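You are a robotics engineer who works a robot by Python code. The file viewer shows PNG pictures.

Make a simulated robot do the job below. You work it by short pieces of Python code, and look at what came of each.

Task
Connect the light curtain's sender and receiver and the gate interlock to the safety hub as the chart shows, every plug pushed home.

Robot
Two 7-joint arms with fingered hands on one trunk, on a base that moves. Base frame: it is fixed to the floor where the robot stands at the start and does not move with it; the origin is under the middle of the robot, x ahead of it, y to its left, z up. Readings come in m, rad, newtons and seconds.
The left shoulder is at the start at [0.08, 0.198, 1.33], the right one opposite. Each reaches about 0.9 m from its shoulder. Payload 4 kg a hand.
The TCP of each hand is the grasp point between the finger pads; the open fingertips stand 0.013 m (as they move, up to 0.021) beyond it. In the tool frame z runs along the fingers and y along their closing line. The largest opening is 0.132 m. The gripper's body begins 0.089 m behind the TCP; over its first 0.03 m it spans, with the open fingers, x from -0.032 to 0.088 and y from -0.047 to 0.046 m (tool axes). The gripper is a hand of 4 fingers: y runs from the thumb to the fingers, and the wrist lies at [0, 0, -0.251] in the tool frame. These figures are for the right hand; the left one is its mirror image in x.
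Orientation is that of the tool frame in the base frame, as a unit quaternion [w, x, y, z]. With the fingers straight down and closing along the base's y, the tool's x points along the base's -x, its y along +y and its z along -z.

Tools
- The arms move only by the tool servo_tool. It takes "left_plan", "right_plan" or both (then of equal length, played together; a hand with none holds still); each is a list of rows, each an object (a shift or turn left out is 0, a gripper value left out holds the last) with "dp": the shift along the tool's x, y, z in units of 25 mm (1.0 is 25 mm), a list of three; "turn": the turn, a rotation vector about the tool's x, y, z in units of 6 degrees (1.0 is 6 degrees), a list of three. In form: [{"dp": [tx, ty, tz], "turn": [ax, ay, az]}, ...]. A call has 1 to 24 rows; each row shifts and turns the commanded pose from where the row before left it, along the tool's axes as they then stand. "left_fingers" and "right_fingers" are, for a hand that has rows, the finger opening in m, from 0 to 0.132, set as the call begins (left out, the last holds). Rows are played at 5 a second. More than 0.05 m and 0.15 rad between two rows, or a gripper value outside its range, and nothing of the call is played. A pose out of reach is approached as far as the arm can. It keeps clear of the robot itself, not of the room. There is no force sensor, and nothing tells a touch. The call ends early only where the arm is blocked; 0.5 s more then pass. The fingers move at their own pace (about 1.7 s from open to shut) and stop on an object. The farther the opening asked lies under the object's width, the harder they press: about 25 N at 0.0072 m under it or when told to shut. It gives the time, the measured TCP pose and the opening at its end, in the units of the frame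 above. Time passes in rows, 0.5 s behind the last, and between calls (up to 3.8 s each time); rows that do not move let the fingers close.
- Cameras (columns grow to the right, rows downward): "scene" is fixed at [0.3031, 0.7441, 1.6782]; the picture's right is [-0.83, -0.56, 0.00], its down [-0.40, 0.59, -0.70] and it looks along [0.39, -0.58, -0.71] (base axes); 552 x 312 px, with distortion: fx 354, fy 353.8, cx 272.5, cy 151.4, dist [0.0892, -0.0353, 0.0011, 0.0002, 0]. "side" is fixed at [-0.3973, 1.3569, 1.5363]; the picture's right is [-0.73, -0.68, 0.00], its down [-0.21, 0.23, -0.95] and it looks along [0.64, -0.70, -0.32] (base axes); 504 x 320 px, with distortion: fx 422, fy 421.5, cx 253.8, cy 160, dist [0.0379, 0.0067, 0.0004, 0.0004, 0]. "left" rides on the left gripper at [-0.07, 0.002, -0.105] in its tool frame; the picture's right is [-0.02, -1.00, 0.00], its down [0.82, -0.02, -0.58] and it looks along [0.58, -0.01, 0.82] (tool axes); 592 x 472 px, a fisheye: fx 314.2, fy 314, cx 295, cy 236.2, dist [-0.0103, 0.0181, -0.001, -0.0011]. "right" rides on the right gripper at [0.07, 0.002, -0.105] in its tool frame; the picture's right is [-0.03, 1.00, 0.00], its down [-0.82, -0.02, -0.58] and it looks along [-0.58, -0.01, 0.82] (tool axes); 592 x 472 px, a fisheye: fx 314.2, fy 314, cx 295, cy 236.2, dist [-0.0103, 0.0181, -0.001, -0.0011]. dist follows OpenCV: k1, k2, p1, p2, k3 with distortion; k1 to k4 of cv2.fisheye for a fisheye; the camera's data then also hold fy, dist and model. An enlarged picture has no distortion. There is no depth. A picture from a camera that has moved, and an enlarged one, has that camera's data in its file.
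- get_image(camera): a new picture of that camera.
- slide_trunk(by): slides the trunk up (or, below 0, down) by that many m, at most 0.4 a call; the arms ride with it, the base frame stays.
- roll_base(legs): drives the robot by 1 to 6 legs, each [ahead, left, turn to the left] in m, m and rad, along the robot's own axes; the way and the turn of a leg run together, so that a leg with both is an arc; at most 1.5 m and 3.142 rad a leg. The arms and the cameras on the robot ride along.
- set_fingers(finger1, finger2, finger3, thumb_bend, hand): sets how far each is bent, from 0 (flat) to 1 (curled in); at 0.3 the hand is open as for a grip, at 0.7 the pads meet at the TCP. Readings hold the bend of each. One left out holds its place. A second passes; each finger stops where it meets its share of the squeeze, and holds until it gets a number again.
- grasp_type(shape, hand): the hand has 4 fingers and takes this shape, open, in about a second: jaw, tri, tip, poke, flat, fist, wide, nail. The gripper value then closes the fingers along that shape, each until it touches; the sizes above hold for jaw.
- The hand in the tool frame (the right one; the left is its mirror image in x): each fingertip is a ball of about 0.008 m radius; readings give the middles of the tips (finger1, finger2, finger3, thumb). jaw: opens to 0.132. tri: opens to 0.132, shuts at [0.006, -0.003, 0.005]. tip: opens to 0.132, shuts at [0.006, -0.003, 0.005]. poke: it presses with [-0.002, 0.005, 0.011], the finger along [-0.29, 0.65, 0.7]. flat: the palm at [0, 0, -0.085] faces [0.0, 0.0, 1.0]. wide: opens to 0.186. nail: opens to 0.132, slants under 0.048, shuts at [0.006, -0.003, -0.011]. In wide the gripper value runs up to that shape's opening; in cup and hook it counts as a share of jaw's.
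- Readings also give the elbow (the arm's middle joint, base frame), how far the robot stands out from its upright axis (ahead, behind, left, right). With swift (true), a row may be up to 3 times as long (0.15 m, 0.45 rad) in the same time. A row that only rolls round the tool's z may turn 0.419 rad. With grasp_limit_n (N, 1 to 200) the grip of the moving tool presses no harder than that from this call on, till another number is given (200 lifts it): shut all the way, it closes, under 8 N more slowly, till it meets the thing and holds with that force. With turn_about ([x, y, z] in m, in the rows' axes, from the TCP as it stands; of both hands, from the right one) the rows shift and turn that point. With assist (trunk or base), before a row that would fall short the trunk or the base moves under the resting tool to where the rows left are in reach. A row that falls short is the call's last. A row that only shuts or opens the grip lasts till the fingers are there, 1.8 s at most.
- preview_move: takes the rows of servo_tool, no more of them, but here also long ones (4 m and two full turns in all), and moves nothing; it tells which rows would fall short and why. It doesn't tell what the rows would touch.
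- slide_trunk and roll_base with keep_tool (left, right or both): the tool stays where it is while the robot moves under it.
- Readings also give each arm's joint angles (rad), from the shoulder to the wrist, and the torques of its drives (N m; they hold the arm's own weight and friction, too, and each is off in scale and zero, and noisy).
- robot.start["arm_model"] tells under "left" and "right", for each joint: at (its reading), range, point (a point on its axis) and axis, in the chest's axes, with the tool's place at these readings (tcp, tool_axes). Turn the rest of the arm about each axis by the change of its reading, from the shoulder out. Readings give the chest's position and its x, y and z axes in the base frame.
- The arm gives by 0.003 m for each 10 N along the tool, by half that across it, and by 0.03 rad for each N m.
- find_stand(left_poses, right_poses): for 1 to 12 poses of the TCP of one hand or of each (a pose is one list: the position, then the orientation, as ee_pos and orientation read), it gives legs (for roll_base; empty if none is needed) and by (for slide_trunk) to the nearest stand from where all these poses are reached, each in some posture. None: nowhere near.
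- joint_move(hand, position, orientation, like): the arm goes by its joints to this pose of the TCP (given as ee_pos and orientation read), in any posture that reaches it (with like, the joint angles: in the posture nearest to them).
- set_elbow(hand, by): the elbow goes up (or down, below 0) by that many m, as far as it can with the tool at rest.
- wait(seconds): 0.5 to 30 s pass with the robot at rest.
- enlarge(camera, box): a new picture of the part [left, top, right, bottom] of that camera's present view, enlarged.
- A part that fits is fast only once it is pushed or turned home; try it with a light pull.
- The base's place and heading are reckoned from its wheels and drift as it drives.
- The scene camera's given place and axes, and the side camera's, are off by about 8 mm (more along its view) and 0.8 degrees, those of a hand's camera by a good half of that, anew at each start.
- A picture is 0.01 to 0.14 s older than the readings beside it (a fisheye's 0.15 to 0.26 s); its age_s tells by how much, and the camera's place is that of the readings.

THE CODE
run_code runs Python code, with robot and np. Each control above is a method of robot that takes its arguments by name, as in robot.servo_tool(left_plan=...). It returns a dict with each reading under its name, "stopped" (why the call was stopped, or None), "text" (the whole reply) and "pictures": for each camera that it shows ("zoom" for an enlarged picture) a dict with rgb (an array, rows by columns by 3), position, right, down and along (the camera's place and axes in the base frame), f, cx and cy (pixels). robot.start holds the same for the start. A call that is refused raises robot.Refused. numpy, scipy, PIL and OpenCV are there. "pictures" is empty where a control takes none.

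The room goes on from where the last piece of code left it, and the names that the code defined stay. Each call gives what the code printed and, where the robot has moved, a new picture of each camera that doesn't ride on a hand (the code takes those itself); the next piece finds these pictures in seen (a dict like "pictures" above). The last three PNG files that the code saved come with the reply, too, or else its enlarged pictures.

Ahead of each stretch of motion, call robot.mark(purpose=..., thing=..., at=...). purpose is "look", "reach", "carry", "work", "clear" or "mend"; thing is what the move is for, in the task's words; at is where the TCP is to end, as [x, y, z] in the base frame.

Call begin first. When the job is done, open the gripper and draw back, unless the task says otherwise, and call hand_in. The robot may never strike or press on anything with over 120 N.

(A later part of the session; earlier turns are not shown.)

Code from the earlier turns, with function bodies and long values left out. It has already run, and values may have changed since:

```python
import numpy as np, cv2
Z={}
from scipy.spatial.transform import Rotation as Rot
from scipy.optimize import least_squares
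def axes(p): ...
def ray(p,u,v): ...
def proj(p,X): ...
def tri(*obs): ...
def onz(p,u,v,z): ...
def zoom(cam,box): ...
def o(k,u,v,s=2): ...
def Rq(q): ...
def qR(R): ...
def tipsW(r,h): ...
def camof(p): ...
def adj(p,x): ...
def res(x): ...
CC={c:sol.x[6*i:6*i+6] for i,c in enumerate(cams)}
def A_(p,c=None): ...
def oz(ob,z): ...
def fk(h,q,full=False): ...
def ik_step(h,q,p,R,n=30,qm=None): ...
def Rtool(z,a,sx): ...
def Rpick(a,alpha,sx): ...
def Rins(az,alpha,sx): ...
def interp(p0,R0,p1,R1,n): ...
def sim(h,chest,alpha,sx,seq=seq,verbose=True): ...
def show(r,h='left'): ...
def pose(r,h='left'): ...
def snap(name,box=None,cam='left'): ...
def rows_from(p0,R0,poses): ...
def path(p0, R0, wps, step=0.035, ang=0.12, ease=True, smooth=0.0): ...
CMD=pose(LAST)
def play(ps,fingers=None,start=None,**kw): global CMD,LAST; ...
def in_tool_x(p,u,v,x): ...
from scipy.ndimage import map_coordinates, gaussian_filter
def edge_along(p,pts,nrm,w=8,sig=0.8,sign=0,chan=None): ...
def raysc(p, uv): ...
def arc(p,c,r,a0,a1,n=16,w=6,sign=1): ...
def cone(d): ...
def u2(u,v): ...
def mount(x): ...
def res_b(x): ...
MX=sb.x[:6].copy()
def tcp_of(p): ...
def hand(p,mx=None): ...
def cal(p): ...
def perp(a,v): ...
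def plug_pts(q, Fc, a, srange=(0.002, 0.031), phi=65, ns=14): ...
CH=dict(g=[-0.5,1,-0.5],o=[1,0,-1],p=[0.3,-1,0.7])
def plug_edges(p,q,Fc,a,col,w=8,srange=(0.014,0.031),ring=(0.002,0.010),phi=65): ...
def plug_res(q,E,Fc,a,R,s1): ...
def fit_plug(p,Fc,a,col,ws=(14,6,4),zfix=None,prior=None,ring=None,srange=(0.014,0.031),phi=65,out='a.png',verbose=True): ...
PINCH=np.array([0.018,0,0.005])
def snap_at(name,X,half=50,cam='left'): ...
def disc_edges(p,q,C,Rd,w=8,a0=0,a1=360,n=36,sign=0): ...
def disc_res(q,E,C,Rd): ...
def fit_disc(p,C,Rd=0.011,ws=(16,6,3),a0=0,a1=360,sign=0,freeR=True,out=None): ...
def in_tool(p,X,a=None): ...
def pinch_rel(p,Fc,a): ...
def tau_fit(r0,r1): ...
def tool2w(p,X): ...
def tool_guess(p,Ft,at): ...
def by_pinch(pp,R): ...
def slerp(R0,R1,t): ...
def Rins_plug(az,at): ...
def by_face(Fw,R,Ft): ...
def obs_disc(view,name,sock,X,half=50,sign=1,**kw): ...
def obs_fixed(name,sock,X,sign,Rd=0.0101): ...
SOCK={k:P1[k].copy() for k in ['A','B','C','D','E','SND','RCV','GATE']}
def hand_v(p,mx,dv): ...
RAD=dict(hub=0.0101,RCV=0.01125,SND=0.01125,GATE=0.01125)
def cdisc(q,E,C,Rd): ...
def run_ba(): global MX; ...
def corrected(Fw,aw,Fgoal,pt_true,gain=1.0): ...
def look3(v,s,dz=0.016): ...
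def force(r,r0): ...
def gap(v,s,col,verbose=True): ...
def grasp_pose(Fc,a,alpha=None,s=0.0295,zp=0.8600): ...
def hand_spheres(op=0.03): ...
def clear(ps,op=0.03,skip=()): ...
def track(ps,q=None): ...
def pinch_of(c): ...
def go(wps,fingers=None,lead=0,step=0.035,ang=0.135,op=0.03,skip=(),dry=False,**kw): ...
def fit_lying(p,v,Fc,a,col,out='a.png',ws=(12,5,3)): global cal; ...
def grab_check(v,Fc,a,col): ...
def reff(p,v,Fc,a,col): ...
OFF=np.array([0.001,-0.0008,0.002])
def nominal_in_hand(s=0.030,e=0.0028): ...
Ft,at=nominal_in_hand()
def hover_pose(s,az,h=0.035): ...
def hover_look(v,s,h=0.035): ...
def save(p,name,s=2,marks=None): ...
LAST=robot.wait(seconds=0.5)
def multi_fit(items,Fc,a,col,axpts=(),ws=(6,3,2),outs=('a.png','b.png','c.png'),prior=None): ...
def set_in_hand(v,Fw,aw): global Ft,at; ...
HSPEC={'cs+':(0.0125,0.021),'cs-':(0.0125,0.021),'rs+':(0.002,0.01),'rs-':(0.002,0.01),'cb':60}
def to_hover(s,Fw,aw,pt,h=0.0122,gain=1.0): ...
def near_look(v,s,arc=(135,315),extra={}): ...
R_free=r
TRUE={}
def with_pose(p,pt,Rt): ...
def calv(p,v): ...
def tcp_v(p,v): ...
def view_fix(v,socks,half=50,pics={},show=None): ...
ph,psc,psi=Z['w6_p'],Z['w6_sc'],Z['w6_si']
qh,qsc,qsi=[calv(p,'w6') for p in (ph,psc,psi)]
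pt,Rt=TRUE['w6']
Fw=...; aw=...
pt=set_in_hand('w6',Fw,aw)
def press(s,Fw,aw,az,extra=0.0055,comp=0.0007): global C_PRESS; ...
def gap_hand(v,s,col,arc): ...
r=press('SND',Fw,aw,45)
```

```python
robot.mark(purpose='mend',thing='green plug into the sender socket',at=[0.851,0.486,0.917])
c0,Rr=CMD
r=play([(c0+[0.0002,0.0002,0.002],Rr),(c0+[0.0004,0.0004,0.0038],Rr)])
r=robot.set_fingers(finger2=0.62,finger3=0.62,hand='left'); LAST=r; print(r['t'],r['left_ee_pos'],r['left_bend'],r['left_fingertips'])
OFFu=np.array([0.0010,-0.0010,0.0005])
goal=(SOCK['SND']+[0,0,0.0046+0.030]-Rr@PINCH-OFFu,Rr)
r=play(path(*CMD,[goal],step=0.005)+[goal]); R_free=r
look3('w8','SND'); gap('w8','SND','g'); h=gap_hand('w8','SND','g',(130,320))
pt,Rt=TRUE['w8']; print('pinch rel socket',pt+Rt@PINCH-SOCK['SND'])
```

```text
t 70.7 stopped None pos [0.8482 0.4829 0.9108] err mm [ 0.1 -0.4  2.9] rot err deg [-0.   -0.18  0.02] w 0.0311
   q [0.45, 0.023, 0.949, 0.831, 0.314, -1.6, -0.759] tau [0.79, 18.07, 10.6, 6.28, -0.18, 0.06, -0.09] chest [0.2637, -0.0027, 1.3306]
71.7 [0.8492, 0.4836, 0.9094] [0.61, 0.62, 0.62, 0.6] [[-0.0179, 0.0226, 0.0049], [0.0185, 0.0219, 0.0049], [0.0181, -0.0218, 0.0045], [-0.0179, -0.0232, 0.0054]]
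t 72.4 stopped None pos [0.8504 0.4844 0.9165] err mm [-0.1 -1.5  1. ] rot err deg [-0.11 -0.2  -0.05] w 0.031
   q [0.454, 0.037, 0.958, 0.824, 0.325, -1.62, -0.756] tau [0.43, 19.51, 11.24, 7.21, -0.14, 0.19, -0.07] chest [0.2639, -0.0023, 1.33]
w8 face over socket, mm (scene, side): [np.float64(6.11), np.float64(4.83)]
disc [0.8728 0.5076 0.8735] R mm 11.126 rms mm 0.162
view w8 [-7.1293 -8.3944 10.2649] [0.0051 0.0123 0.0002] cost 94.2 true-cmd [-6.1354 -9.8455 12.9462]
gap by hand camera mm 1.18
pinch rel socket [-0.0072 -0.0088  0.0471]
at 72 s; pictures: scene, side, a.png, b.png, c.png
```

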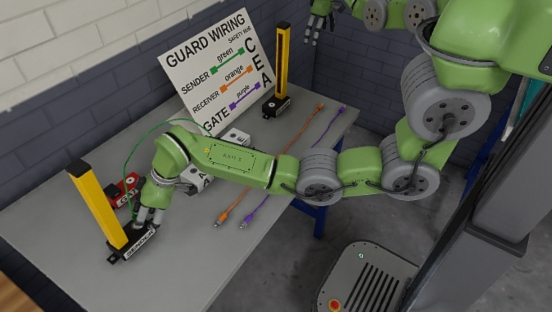

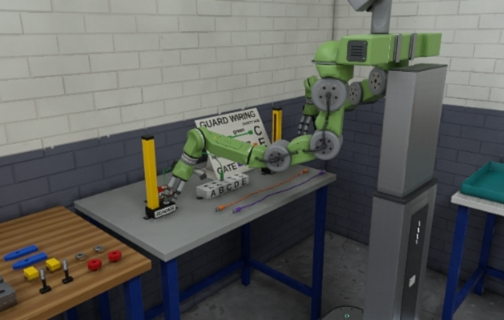

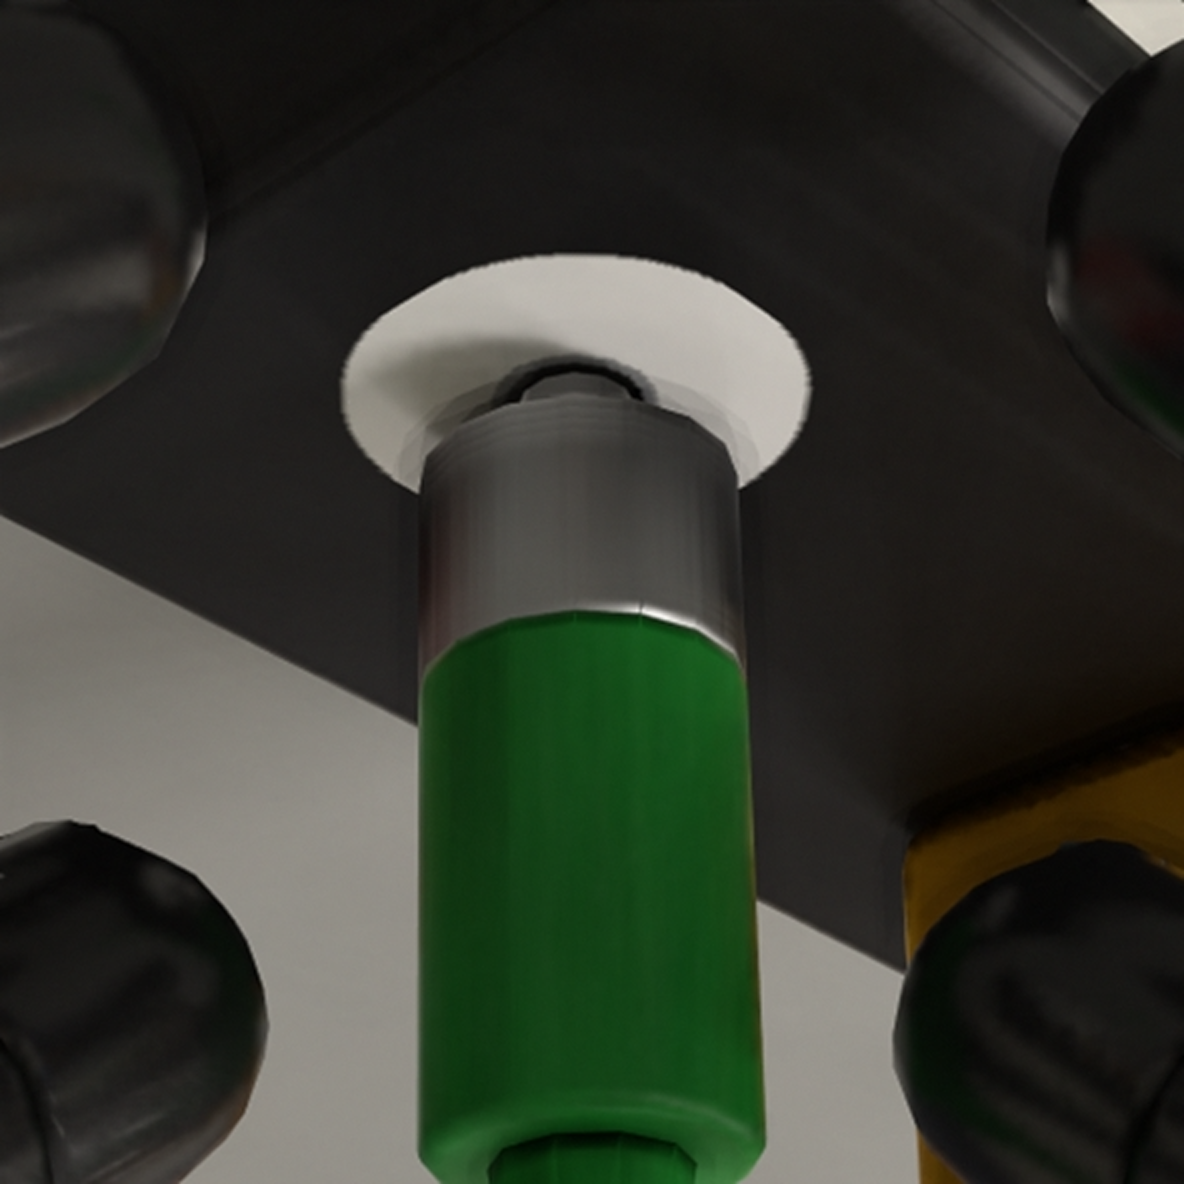

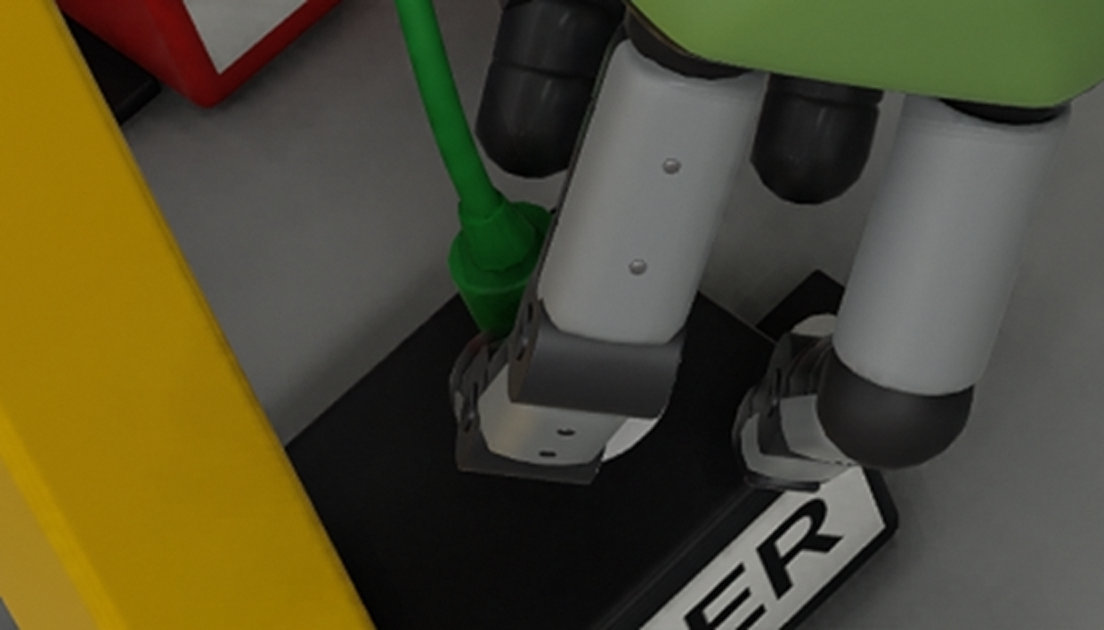

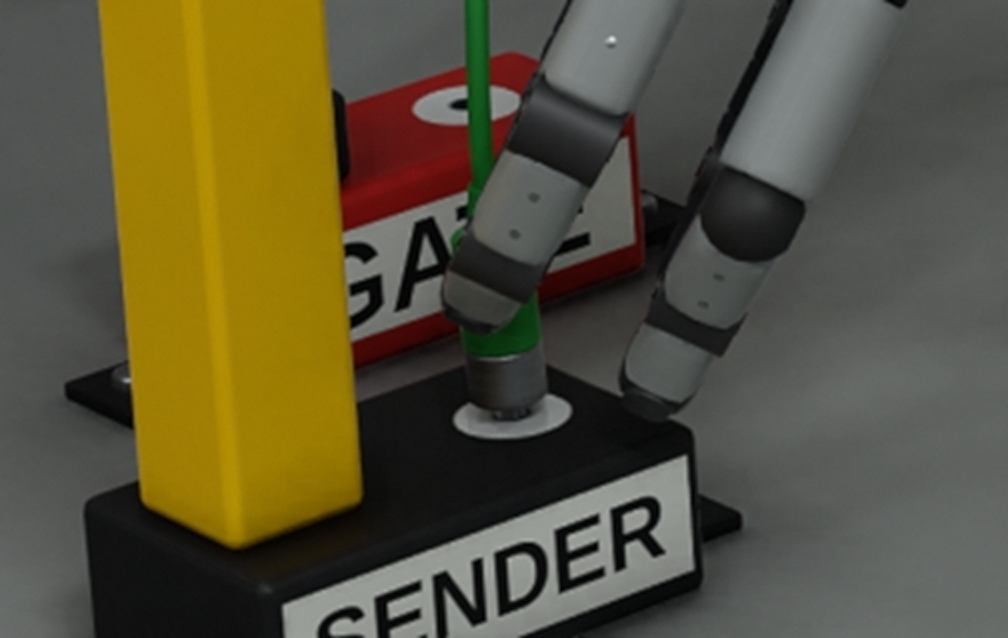

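```python
def view_fix(v,socks,half=50,pics={},show=None):
    obs=[]; pr,Rr=pose(LAST)
    for s,kw in socks.items():
        p=pics.get(s) or snap_at(f'{v}_{s}',SOCK[s],half); Rd=RAD['hub' if s in 'ABCDE' else s]; sg=1 if s in 'ABCDE' else -1
        q=hand(p); best=None; A=axes(q)
        an=np.radians(np.linspace(kw.get('a0',0),kw.get('a1',360),40)); D=np.c_[np.cos(an),np.sin(an),0*an]
        g=gaussian_filter(p['rgb'].astype(float).mean(2),2.0)
        ui,uo=proj(q,SOCK[s]+(Rd-0.0006)*D),proj(q,SOCK[s]+(Rd+0.0006)*D); sc=np.linalg.norm(SOCK[s]-q['position'])/p['f']
        for du in np.arange(-50,51,2):
            for dv in np.arange(-50,51,2):
                m=sg*(map_coordinates(g,[uo[:,1]+dv,uo[:,0]+du],order=1,mode='nearest')-map_coordinates(g,[ui[:,1]+dv,ui[:,0]+du],order=1,mode='nearest'))
                m=np.minimum(m,40).mean()
                if best is None or m>best[0]: best=(m,du,dv)
        c=proj(q,SOCK[s])+best[1:]; o_,d=ray(q,*c); C0=o_+d*np.linalg.norm(SOCK[s]-o_)
        C,_,E=fit_disc(p,C0,Rd,ws=(8,4,3),sign=sg,freeR=False,**kw); obs.append((p,E,s,Rd))
        if show: save(p,show,marks=E)
    pt,Rt=tcp_of(obs[0][0]); un=lambda x:(pt+x[:3],Rot.from_rotvec(x[3:]).as_matrix()@Rt)
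    def rs(x):
        r=list(x[:3]/0.001)+list((x[:3]-(pr-pt))/0.001)+list(x[3:]/0.001)
        for p,E,s,Rd in obs: r+=list(disc_res(with_pose(p,*un(x)),E,SOCK[s],Rd)/0.00008)
        return np.array(r)
    s=least_squares(rs,np.zeros(6),x_scale=1e-3,loss='soft_l1'); TRUE[v]=un(s.x); print('view',v,s.x[:3]*1e3,np.degrees(s.x[3:]),'cost',round(s.cost,1),'true-cmd',(TRUE[v][0]-CMD[0])*1e3)
print(tcp_of(Z['w8_p'])[0],pose(LAST)[0],Z['w8_p']['age_s'])
h=gap_hand('w8','SND','g',(130,320))
pt,Rt=TRUE['w8']; print('pinch rel socket',pt+Rt@PINCH-SOCK['SND'])
p=snap_at('w8b_p',SOCK['SND']+[0,0,0.022],60); print(tcp_of(p)[0]); h=gap_hand('w8b','SND','g',(130,320)); save(p,'a.png')
pt,Rt=TRUE['w8b']; print('pinch rel socket',pt+Rt@PINCH-SOCK['SND'])
ph,psi=Z['w8b_p'],Z['w8_si']; qh,qsi=[calv(p,'w8b') for p in (ph,psi)]
a0=np.array([-0.025,-0.025,-1]); a0/=np.linalg.norm(a0)
Fw,aw=multi_fit([(ph,qh,{'cs+':(0.0125,0.03),'cs-':(0.0125,0.03),'rs+':(0.002,0.01),'rs-':(0.002,0.01),'cb':60},0.00008),(psi,qsi,{'cs+':(0.0115,0.014),'cs-':(0.0125,0.018),'rs+':(0.003,0.009),'rs-':(0.003,0.009)},0.0002)],SOCK['SND']+[0,0,0.0048],a0,'g',
   axpts=[(qsi,u2(479,175),0.0003),(calv(Z['w8_sc'],'w8b'),u2(481,205),0.0003)],outs=('a.png','c.png'))
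pt=set_in_hand('w8b',Fw,aw); print('face',Fw-SOCK['SND'])
```

```text
[0.8515 0.4845 0.9182] [0.8504 0.4844 0.9165] 0.192
disc [0.8662 0.4991 0.8886] R mm 11.126 rms mm 0.034
view w8 [-1.7656 -1.2113 -3.2389] [-0.006   0.0044 -0.0001] cost 8.4 true-cmd [-0.7717 -2.6624 -0.5575]
gap by hand camera mm 5.37
pinch rel socket [-0.0018 -0.0016  0.0336]
[0.8515 0.4845 0.9182]
disc [0.8663 0.4992 0.8884] R mm 11.126 rms mm 0.032
view w8b [-1.9159 -1.3655 -3.0566] [-0.004   0.0049 -0.0001] cost 8.2 true-cmd [-0.922  -2.8166 -0.3753]
gap by hand camera mm 5.43
pinch rel socket [-0.002  -0.0018  0.0338]
face [0.8644 0.4982 0.89  ] axis [-0.0236 -0.0433 -0.9988] dR [-0.0536 -0.0676] cost 38.5 sd [0.0605 0.0659 0.058 ] [0.354  0.1669]
in hand [ 0.0069 -0.      0.0321] [-0.5109  0.0157  0.8595] theta 30.7 s 29.0 off [-3.6844  0.4833 -2.1989]
face [0.     0.0003 0.0046]
at 72 s; pictures: a.png, c.png
```

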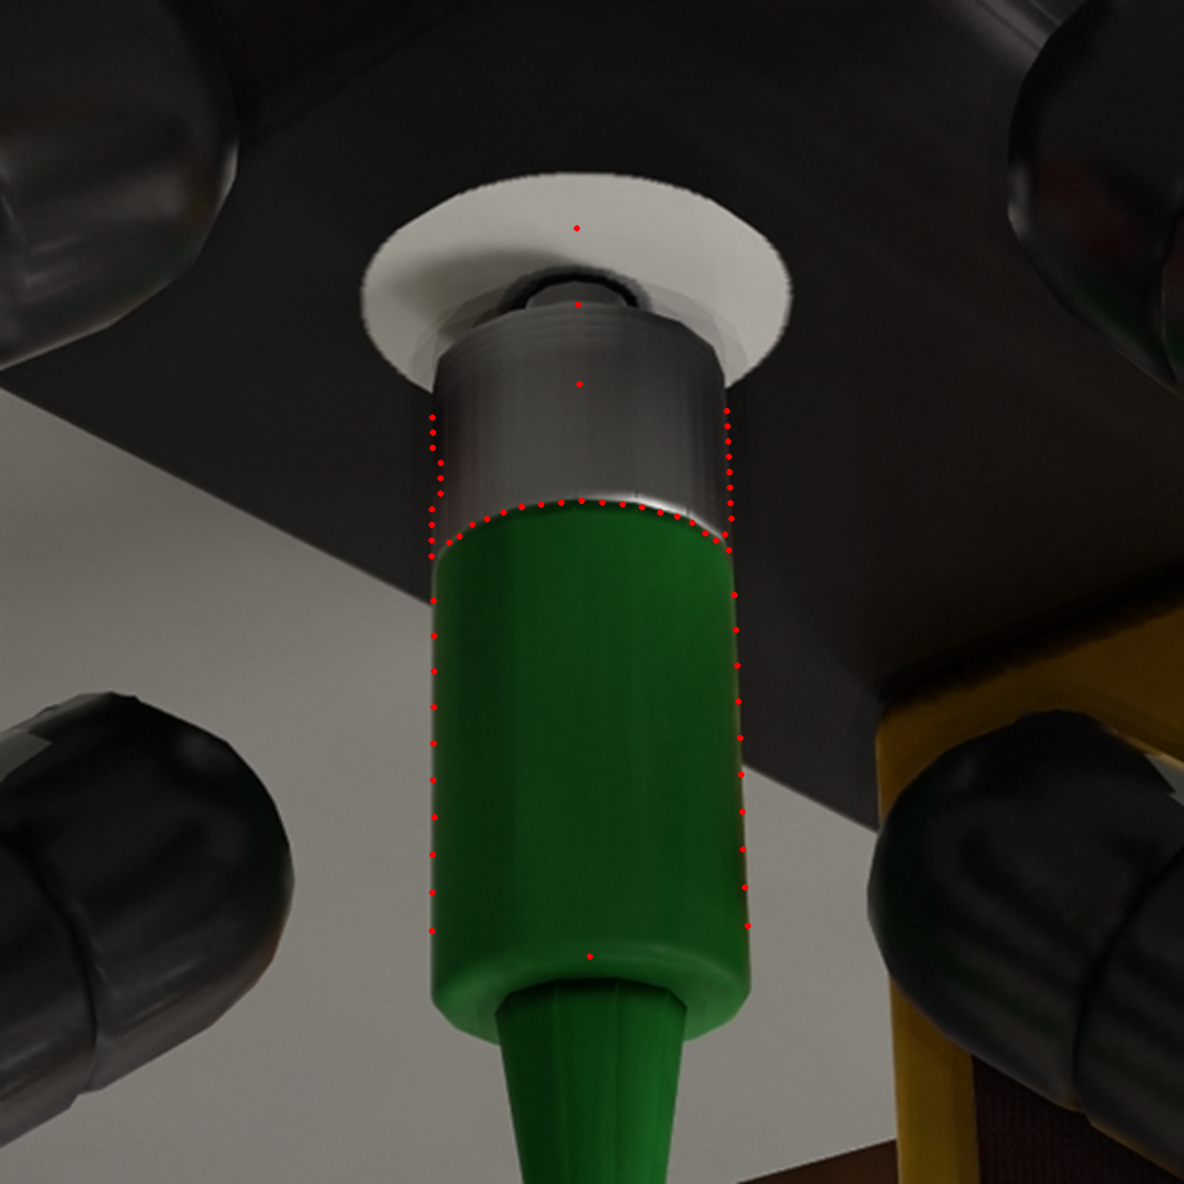

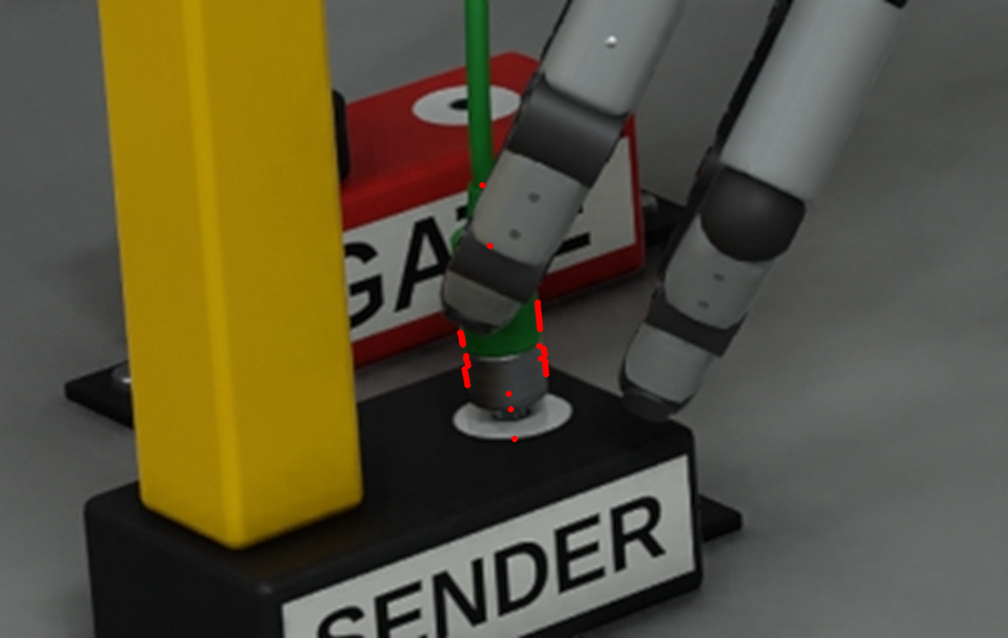

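```python
def settle():
    global LAST
    LAST=robot.wait(seconds=0.5); return LAST
R_free=settle(); print(LAST['left_ee_pos'])
p=snap_at('w8b_p',SOCK['SND']+[0,0,0.022],60); h=gap_hand('w8b','SND','g',(130,320))
ph=Z['w8b_p']; qh=calv(ph,'w8b')
Fw,aw=multi_fit([(ph,qh,{'cs+':(0.0125,0.03),'cs-':(0.0125,0.03),'rs+':(0.002,0.01),'rs-':(0.002,0.01),'cb':60},0.00008),(psi,qsi,{'cs+':(0.0115,0.014),'cs-':(0.0125,0.018),'rs+':(0.003,0.009),'rs-':(0.003,0.009)},0.0002)],Fw,aw,'g',
   axpts=[(qsi,u2(479,175),0.0003),(calv(Z['w8_sc'],'w8b'),u2(481,205),0.0003)],outs=('a.png',None))
pt=set_in_hand('w8b',Fw,aw); pw=pt+TRUE['w8b'][1]@PINCH; print('face',Fw-SOCK['SND'],'pinch',pw-SOCK['SND'],'axis at 30',Fw-0.03*aw-SOCK['SND'])
```

```text
[0.8502, 0.4845, 0.9163]
disc [0.8656 0.4986 0.8857] R mm 11.126 rms mm 0.033
view w8b [-1.152  -0.7132 -0.4033] [-0.0042  0.0027 -0.0003] cost 4.4 true-cmd [-0.3018 -2.0524  2.1378]
gap by hand camera mm 5.44
face [0.8644 0.4981 0.89  ] axis [-0.0248 -0.0468 -0.9986] dR [-0.0329 -0.0568] cost 28.9 sd [0.0587 0.0632 0.0585] [0.3396 0.1627]
in hand [0.0048 0.0001 0.0339] [-0.5134  0.018   0.8579] theta 30.9 s 31.6 off [-2.9911  0.4307 -1.799 ]
face [0.     0.0003 0.0046] pinch [-0.0013 -0.001   0.0363] axis at 30 [0.0008 0.0017 0.0345]
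at 73 s; pictures: scene, side, a.png
```

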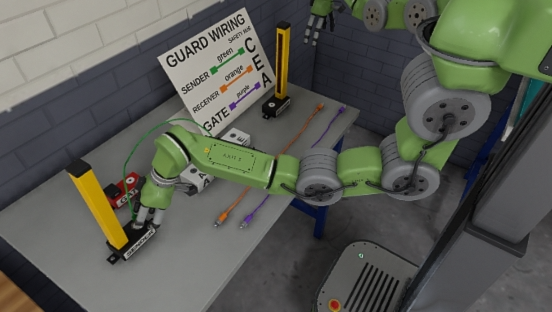

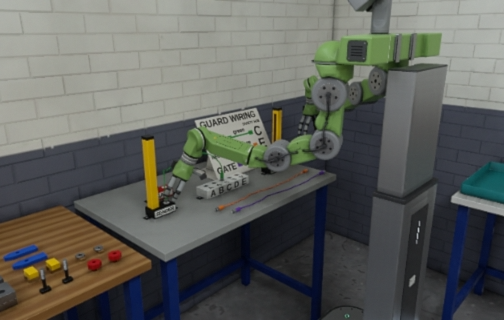

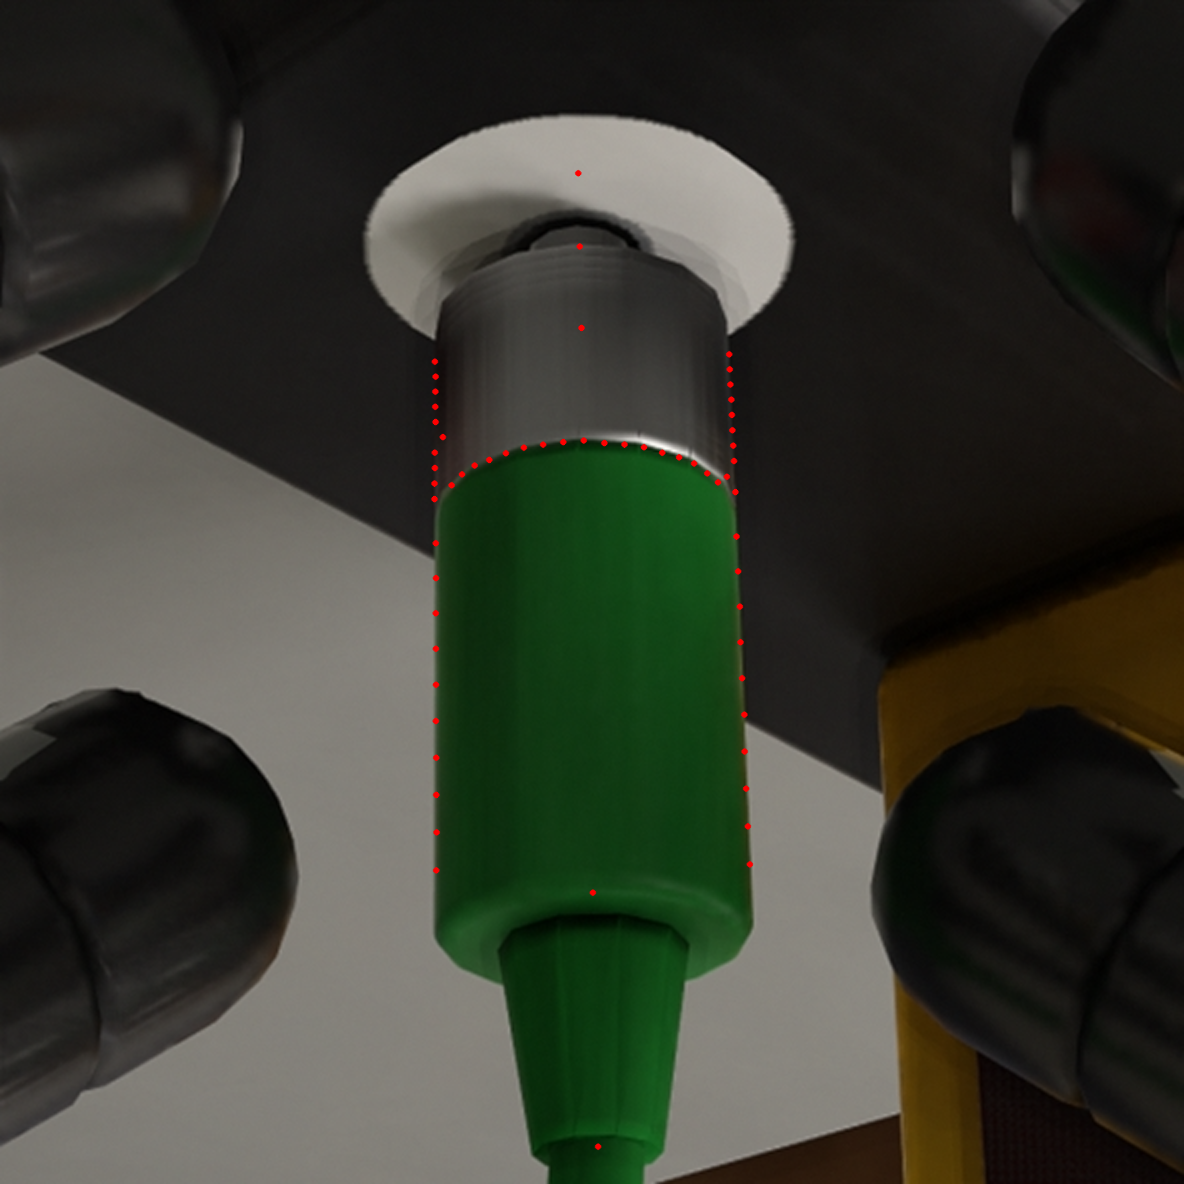

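```python
c0,Rr=CMD
r=play([(c0+[0.0015,0.002,-0.0013],Rr)])
r=play([CMD],fingers=0.008); print(r['left_bend'],r['left_fingertips'],'F',force(r,R_free))
robot.mark(purpose='work',thing='green plug into the sender socket',at=(CMD[0]+[-0.001,-0.001,-0.0046]).tolist())
c0,Rr=CMD; d=np.array([-0.0008,-0.0014,0])
ps=[(c0+d*f+[0,0,-z],Rr) for f,z in ((0.7,0.001),(1,0.003),(1,0.0055),(1.1,0.008),(1.2,0.0105))]
r=play(ps); r=settle(); print(r['left_bend'],r['left_fingertips'],'F',force(r,R_free))
look3('w9','SND'); gap('w9','SND','g')
```

```text
t 73.4 stopped None pos [0.8516 0.4873 0.9164] err mm [-0.4 -0.6  2.2] rot err deg [-0.09 -0.19 -0.15] w 0.031
   q [0.457, 0.049, 0.949, 0.815, 0.323, -1.613, -0.761] tau [0.47, 19.41, 11.47, 7.33, -0.12, 0.28, -0.11] chest [0.264, -0.0023, 1.33]
t 74.7 stopped None pos [0.8518 0.4864 0.9178] err mm [-0.2 -1.5  3.6] rot err deg [-0.03 -0.19  0.12] w 0.0068
   q [0.457, 0.049, 0.951, 0.815, 0.323, -1.613, -0.761] tau [0.63, 19.05, 10.82, 7.04, -0.3, 0.22, -0.16] chest [0.2636, -0.0026, 1.3301]
[0.68, 0.66, 0.66, 0.68] [[-0.0182, 0.0111, 0.0045], [0.017, 0.0142, 0.0055], [0.018, -0.0141, 0.0061], [-0.018, -0.0125, 0.0059]] F [-0.4445 -0.9445  1.3456]
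t 76.2 stopped None pos [0.8505 0.4854 0.9083] err mm [-0.5 -0.9  4.6] rot err deg [ 0.13 -0.49 -0.01] w 0.0073
   q [0.454, 0.044, 0.934, 0.817, 0.309, -1.581, -0.766] tau [0.24, 14.86, 9.04, 5.43, -0.01, -0.07, -0.11] chest [0.2633, -0.0028, 1.3301]
[0.68, 0.67, 0.67, 0.68] [[-0.0182, 0.0111, 0.0045], [0.0183, 0.0127, 0.0054], [0.0174, -0.0132, 0.0052], [-0.018, -0.0125, 0.0059]] F [ 0.2223 -0.0352  4.8657]
w9 face over socket, mm (scene, side): [np.float64(1.92), np.float64(4.48)]
at 77 s; pictures: scene, side, a.png, b.png, c.png
```

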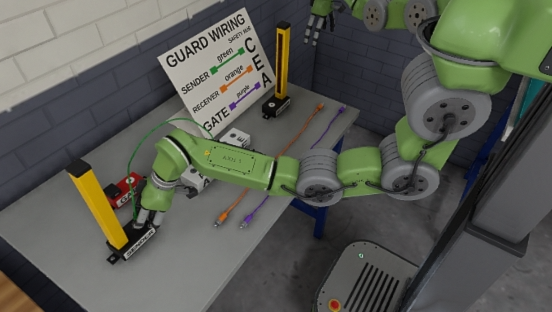

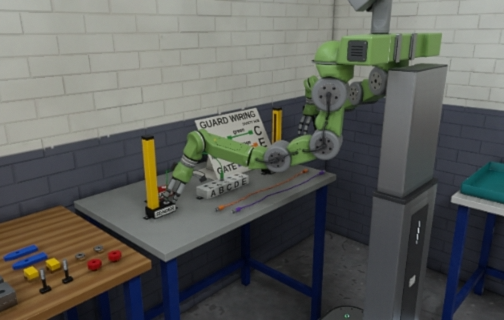

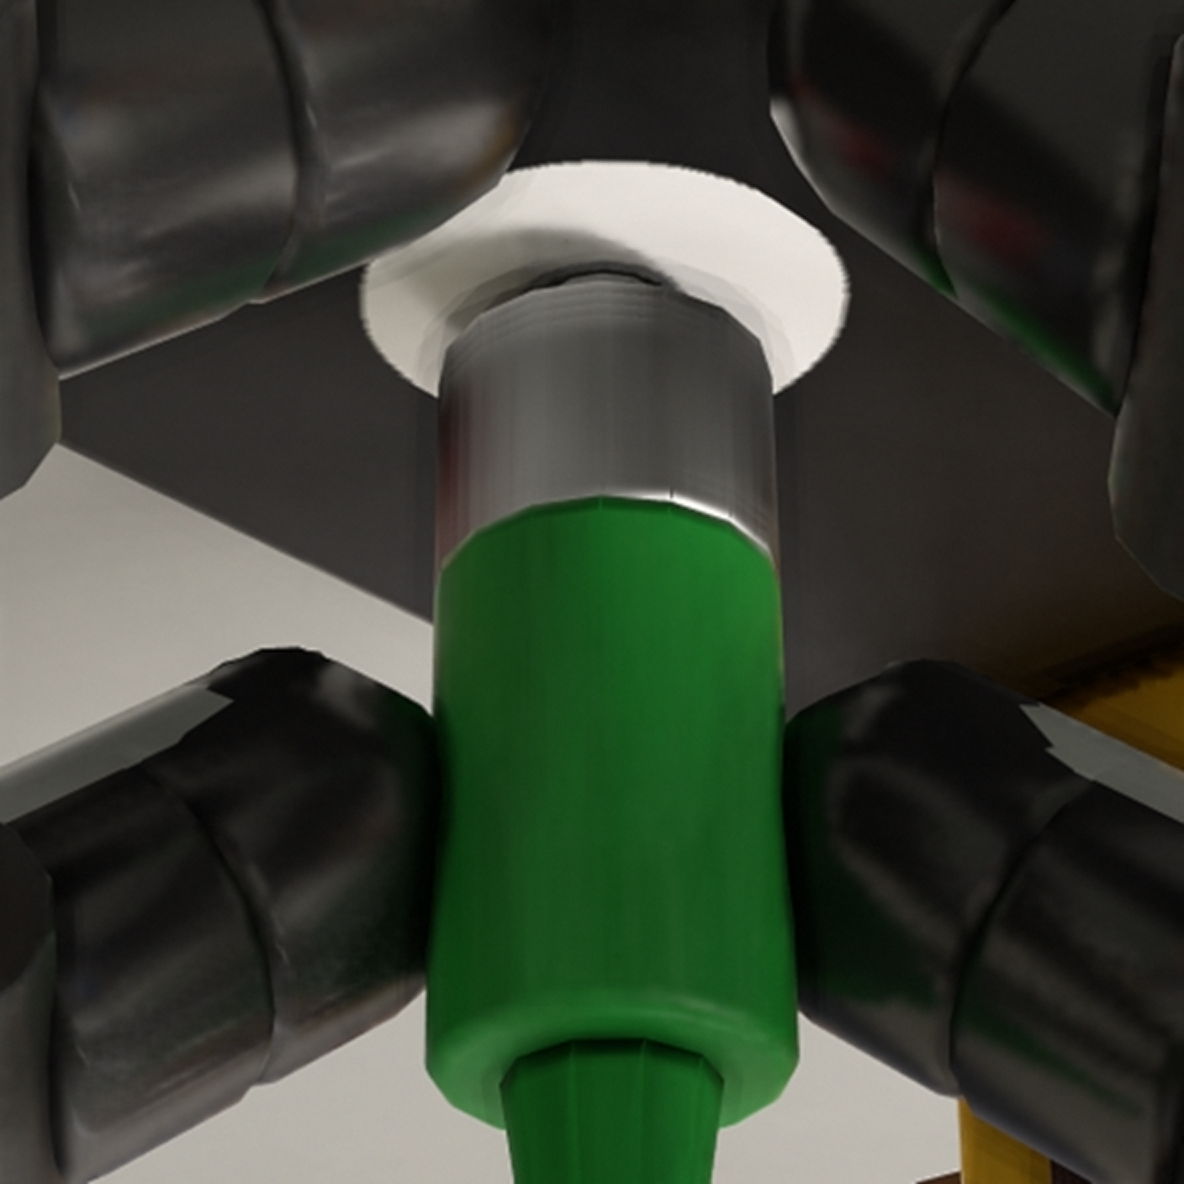

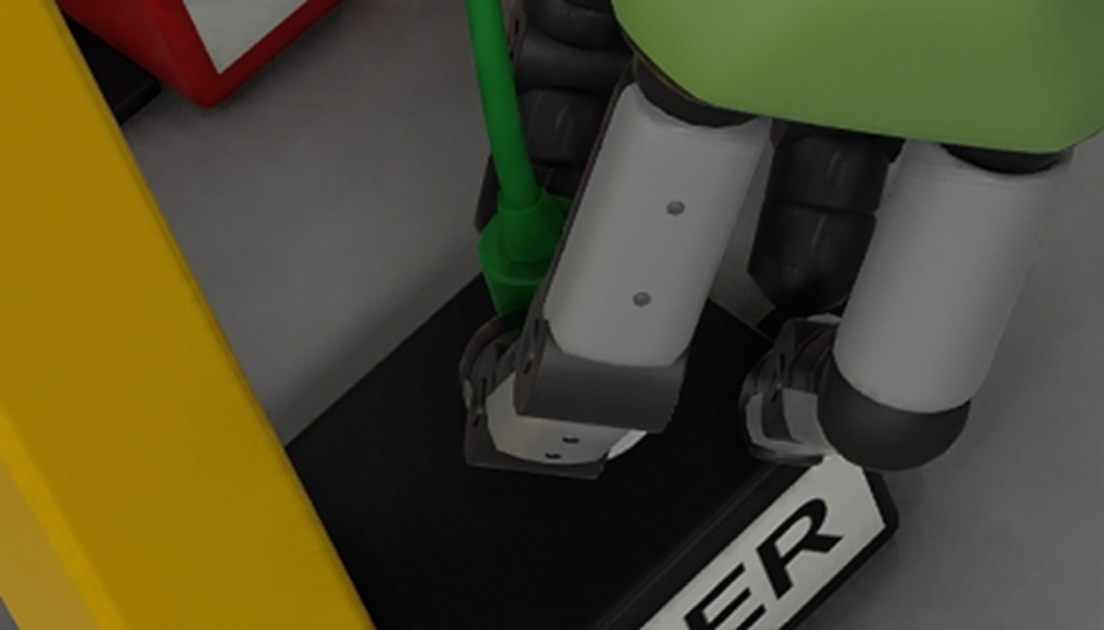

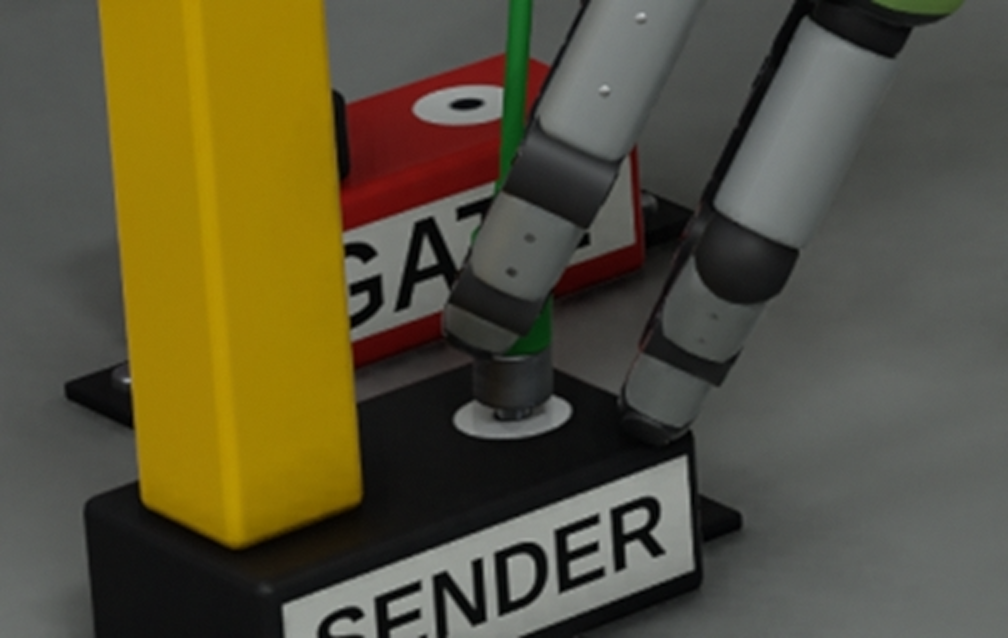

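```python
robot.mark(purpose='mend',thing='green plug into the sender socket',at=[0.851,0.486,0.925])
OFFu=np.array([-0.0003,-0.0018,0.0021])
c0,Rr=CMD
goal=(SOCK['SND']+[0,0,0.0046+0.034+0.0085]-Rr@PINCH-OFFu,Rr); print(goal[0]-c0)
r=play([(c0+[0,0,0.0015],Rr)]+path(c0+[0,0,0.0015],Rr,[goal],step=0.005),fingers=0.022)
R_free=settle(); print(LAST['left_fingertips'])
look3('w10','SND',0.022); gap('w10','SND','g'); h=gap_hand('w10','SND','g',(130,320))
pt,Rt=TRUE['w10']; print('pinch rel socket',pt+Rt@PINCH-SOCK['SND'])
p=snap_at('w10_top',SOCK['SND']+[0,0,0.032],60); q=calv(p,'w10'); save(p,'a.png',marks=proj(q,[SOCK['SND']+[0,0,0.0046+z] for z in (0.034,0.0435)]))
```

```text
[0.0008 0.0005 0.0227]
t 78.4 stopped None pos [0.8524 0.4876 0.9287] err mm [0.6 0.9 2.3] rot err deg [-0.07 -0.09  0.13] w 0.0214
   q [0.457, 0.045, 0.976, 0.819, 0.339, -1.646, -0.75] tau [0.5, 19.66, 11.64, 7.44, -0.1, 0.19, -0.11] chest [0.2638, -0.0023, 1.33]
[[-0.0175, 0.019, 0.0048], [0.0177, 0.0191, 0.005], [0.0178, -0.0195, 0.0051], [-0.0178, -0.0195, 0.0055]]
w10 face over socket, mm (scene, side): [np.float64(0.38), np.float64(4.69)]
disc [0.865  0.4977 0.8848] R mm 11.126 rms mm 0.034
view w10 [-0.5816  0.23    0.5255] [-0.0026  0.0039  0.0003] cost 4.4 true-cmd [-0.1977 -0.6103  1.9745]
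gap by hand camera mm 3.15
pinch rel socket [0.0001 0.0012 0.047 ]
at 79 s; pictures: scene, side, b.png, c.png, a.png
```

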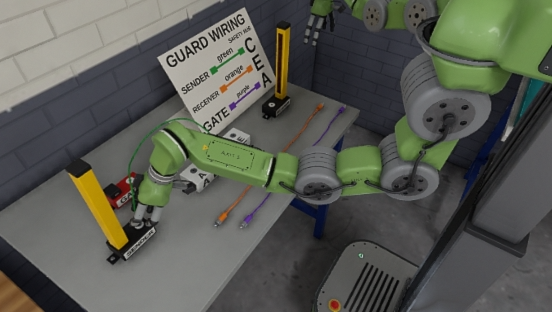

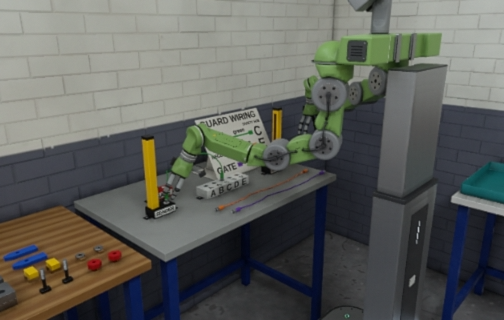

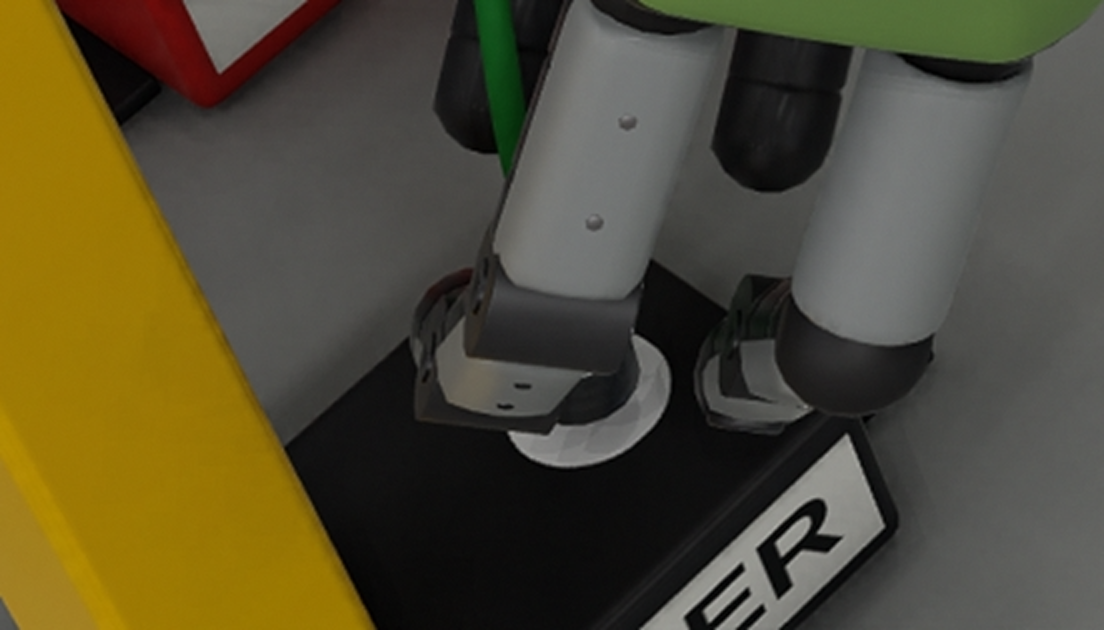

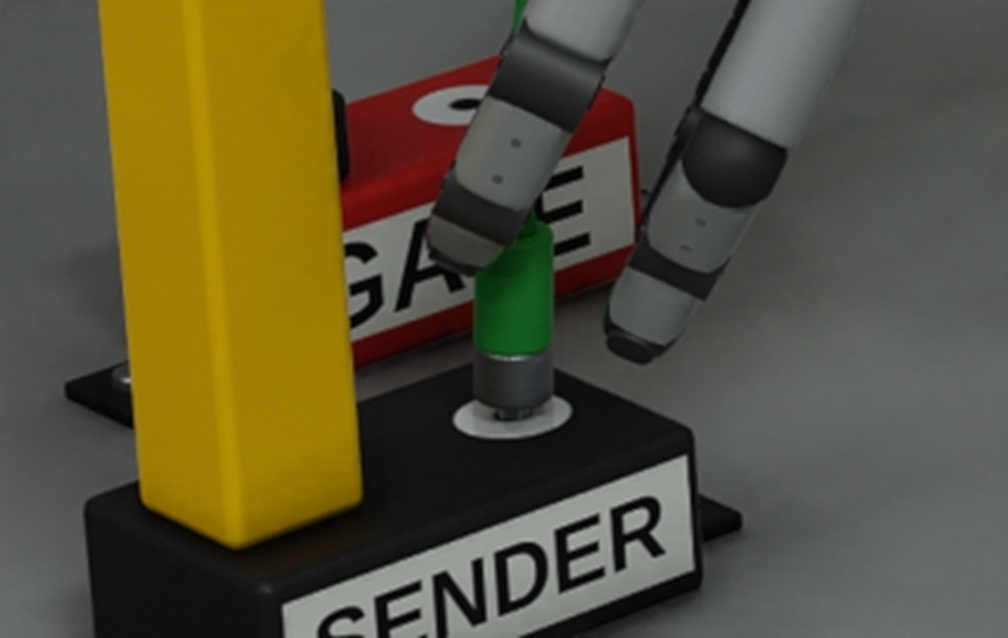

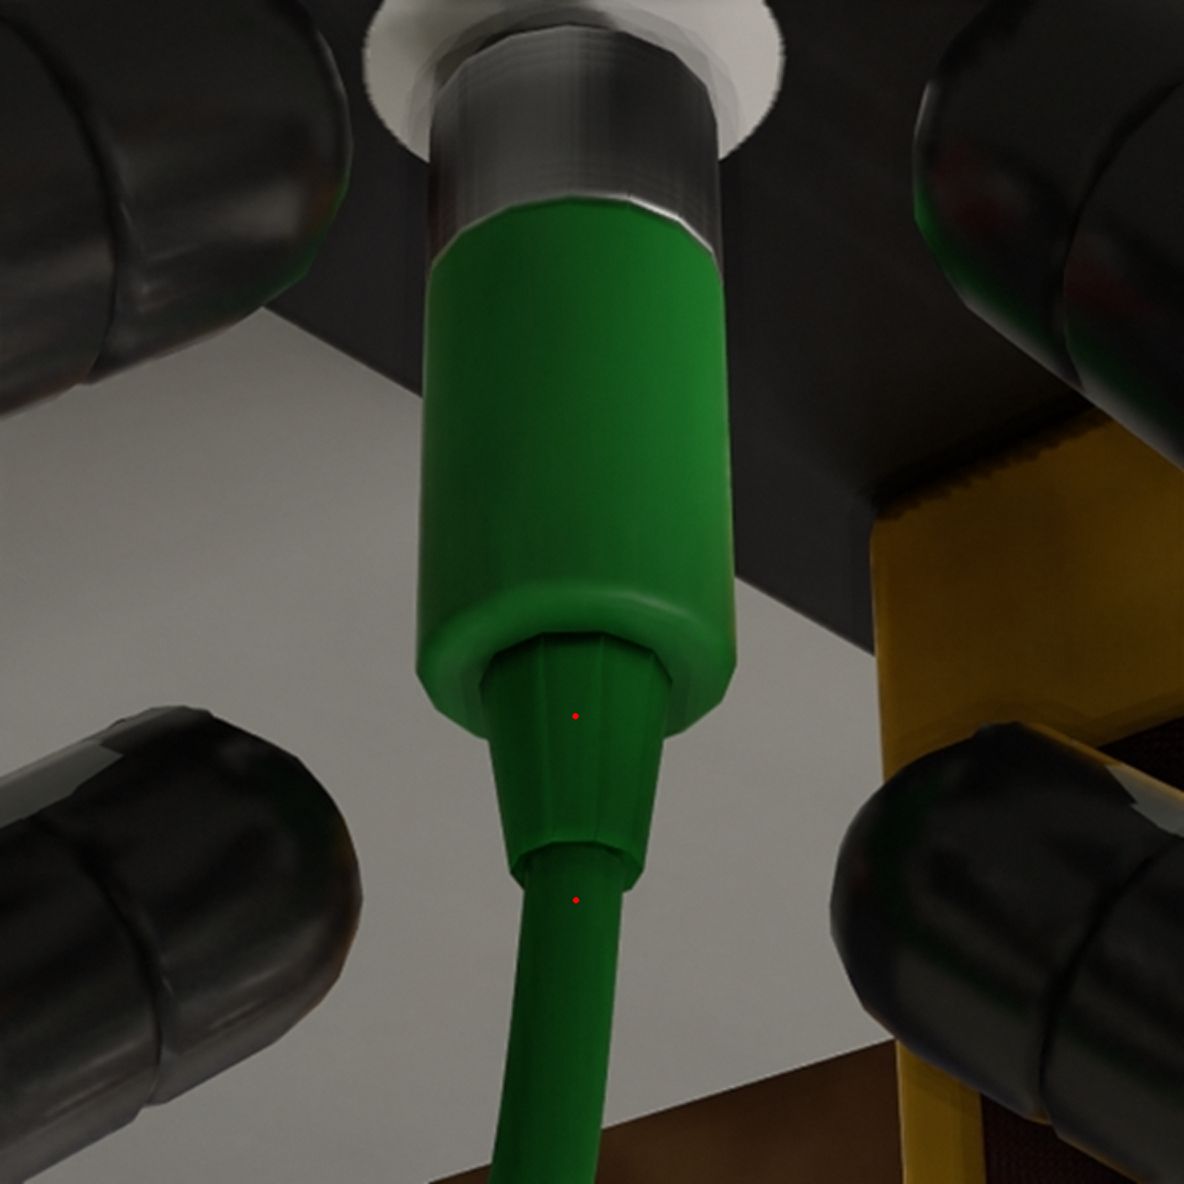

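```python
c0,Rr=CMD
r=play([(c0+[-0.0011,-0.0022,0],Rr)])
r=robot.set_fingers(finger2=0.72,finger3=0.72,hand='left'); LAST=r; print(r['t'],r['left_ee_pos'],r['left_bend'],r['left_fingertips'],'F',force(r,R_free))
p=snap_at('w11_top',SOCK['SND']+[0,0,0.032],60); save(p,'d.png')
robot.mark(purpose='work',thing='green plug into the sender socket',at=(CMD[0]+[0.001,0.001,-0.007]).tolist())
c0,Rr=CMD; fw=np.array([0.707,0.707,0])
ps=[(c0+fw*f+[0,0,-z],Rr) for f,z in ((0.0005,0.0025),(0.001,0.005),(0.0012,0.0075),(0.0012,0.01),(0.001,0.0125))]
r=play(ps); r=settle(); print(r['left_ee_pos'],r['left_bend'],r['left_fingertips'],'F',force(r,R_free))
look3('w11','SND',0.022); gap('w11','SND','g'); h=gap_hand('w11','SND','g',(130,320))
```

```text
t 79.5 stopped None pos [0.85   0.4842 0.9285] err mm [-0.7 -0.3  2.1] rot err deg [-0.07 -0.09  0.13] w 0.0214
   q [0.454, 0.031, 0.984, 0.827, 0.339, -1.651, -0.745] tau [0.83, 18.86, 11.5, 7.34, -0.12, 0.2, -0.19] chest [0.2638, -0.0024, 1.33]
80.6 [0.8501, 0.4843, 0.9284] [0.63, 0.7, 0.7, 0.64] [[-0.0175, 0.019, 0.0048], [0.0183, 0.0089, 0.0041], [0.0176, -0.0084, 0.0047], [-0.0178, -0.0195, 0.0055]] F [-0.0304 -0.174   0.5163]
t 82.1 stopped None pos [0.8531 0.4869 0.9245] err mm [ 1.7  1.7 10.6] rot err deg [ 0.47 -0.74  0.05] w 0.0227
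   q [0.452, 0.042, 0.962, 0.824, 0.316, -1.613, -0.756] tau [0.15, 10.16, 5.49, 1.91, 0.28, -0.53, -0.11] chest [0.2617, -0.0029, 1.3295]
[0.8533, 0.4867, 0.9246] [0.63, 0.7, 0.7, 0.64] [[-0.0175, 0.019, 0.0048], [0.018, 0.0084, 0.0042], [0.0181, -0.009, 0.0038], [-0.0178, -0.0195, 0.0055]] F [-1.3527 -0.8212 13.3907]
w11 face over socket, mm (scene, side): [np.float64(3.38), np.float64(4.55)]
disc [0.8641 0.4994 0.8855] R mm 11.126 rms mm 0.034
view w11 [ 0.3041 -1.4959 -0.1486] [-0.0071  0.0017 -0.001 ] cost 5.3 true-cmd [ 1.447  -0.7804 10.575 ]
gap by hand camera mm 2.85
at 83 s; pictures: scene, side, a.png, b.png, c.png
```

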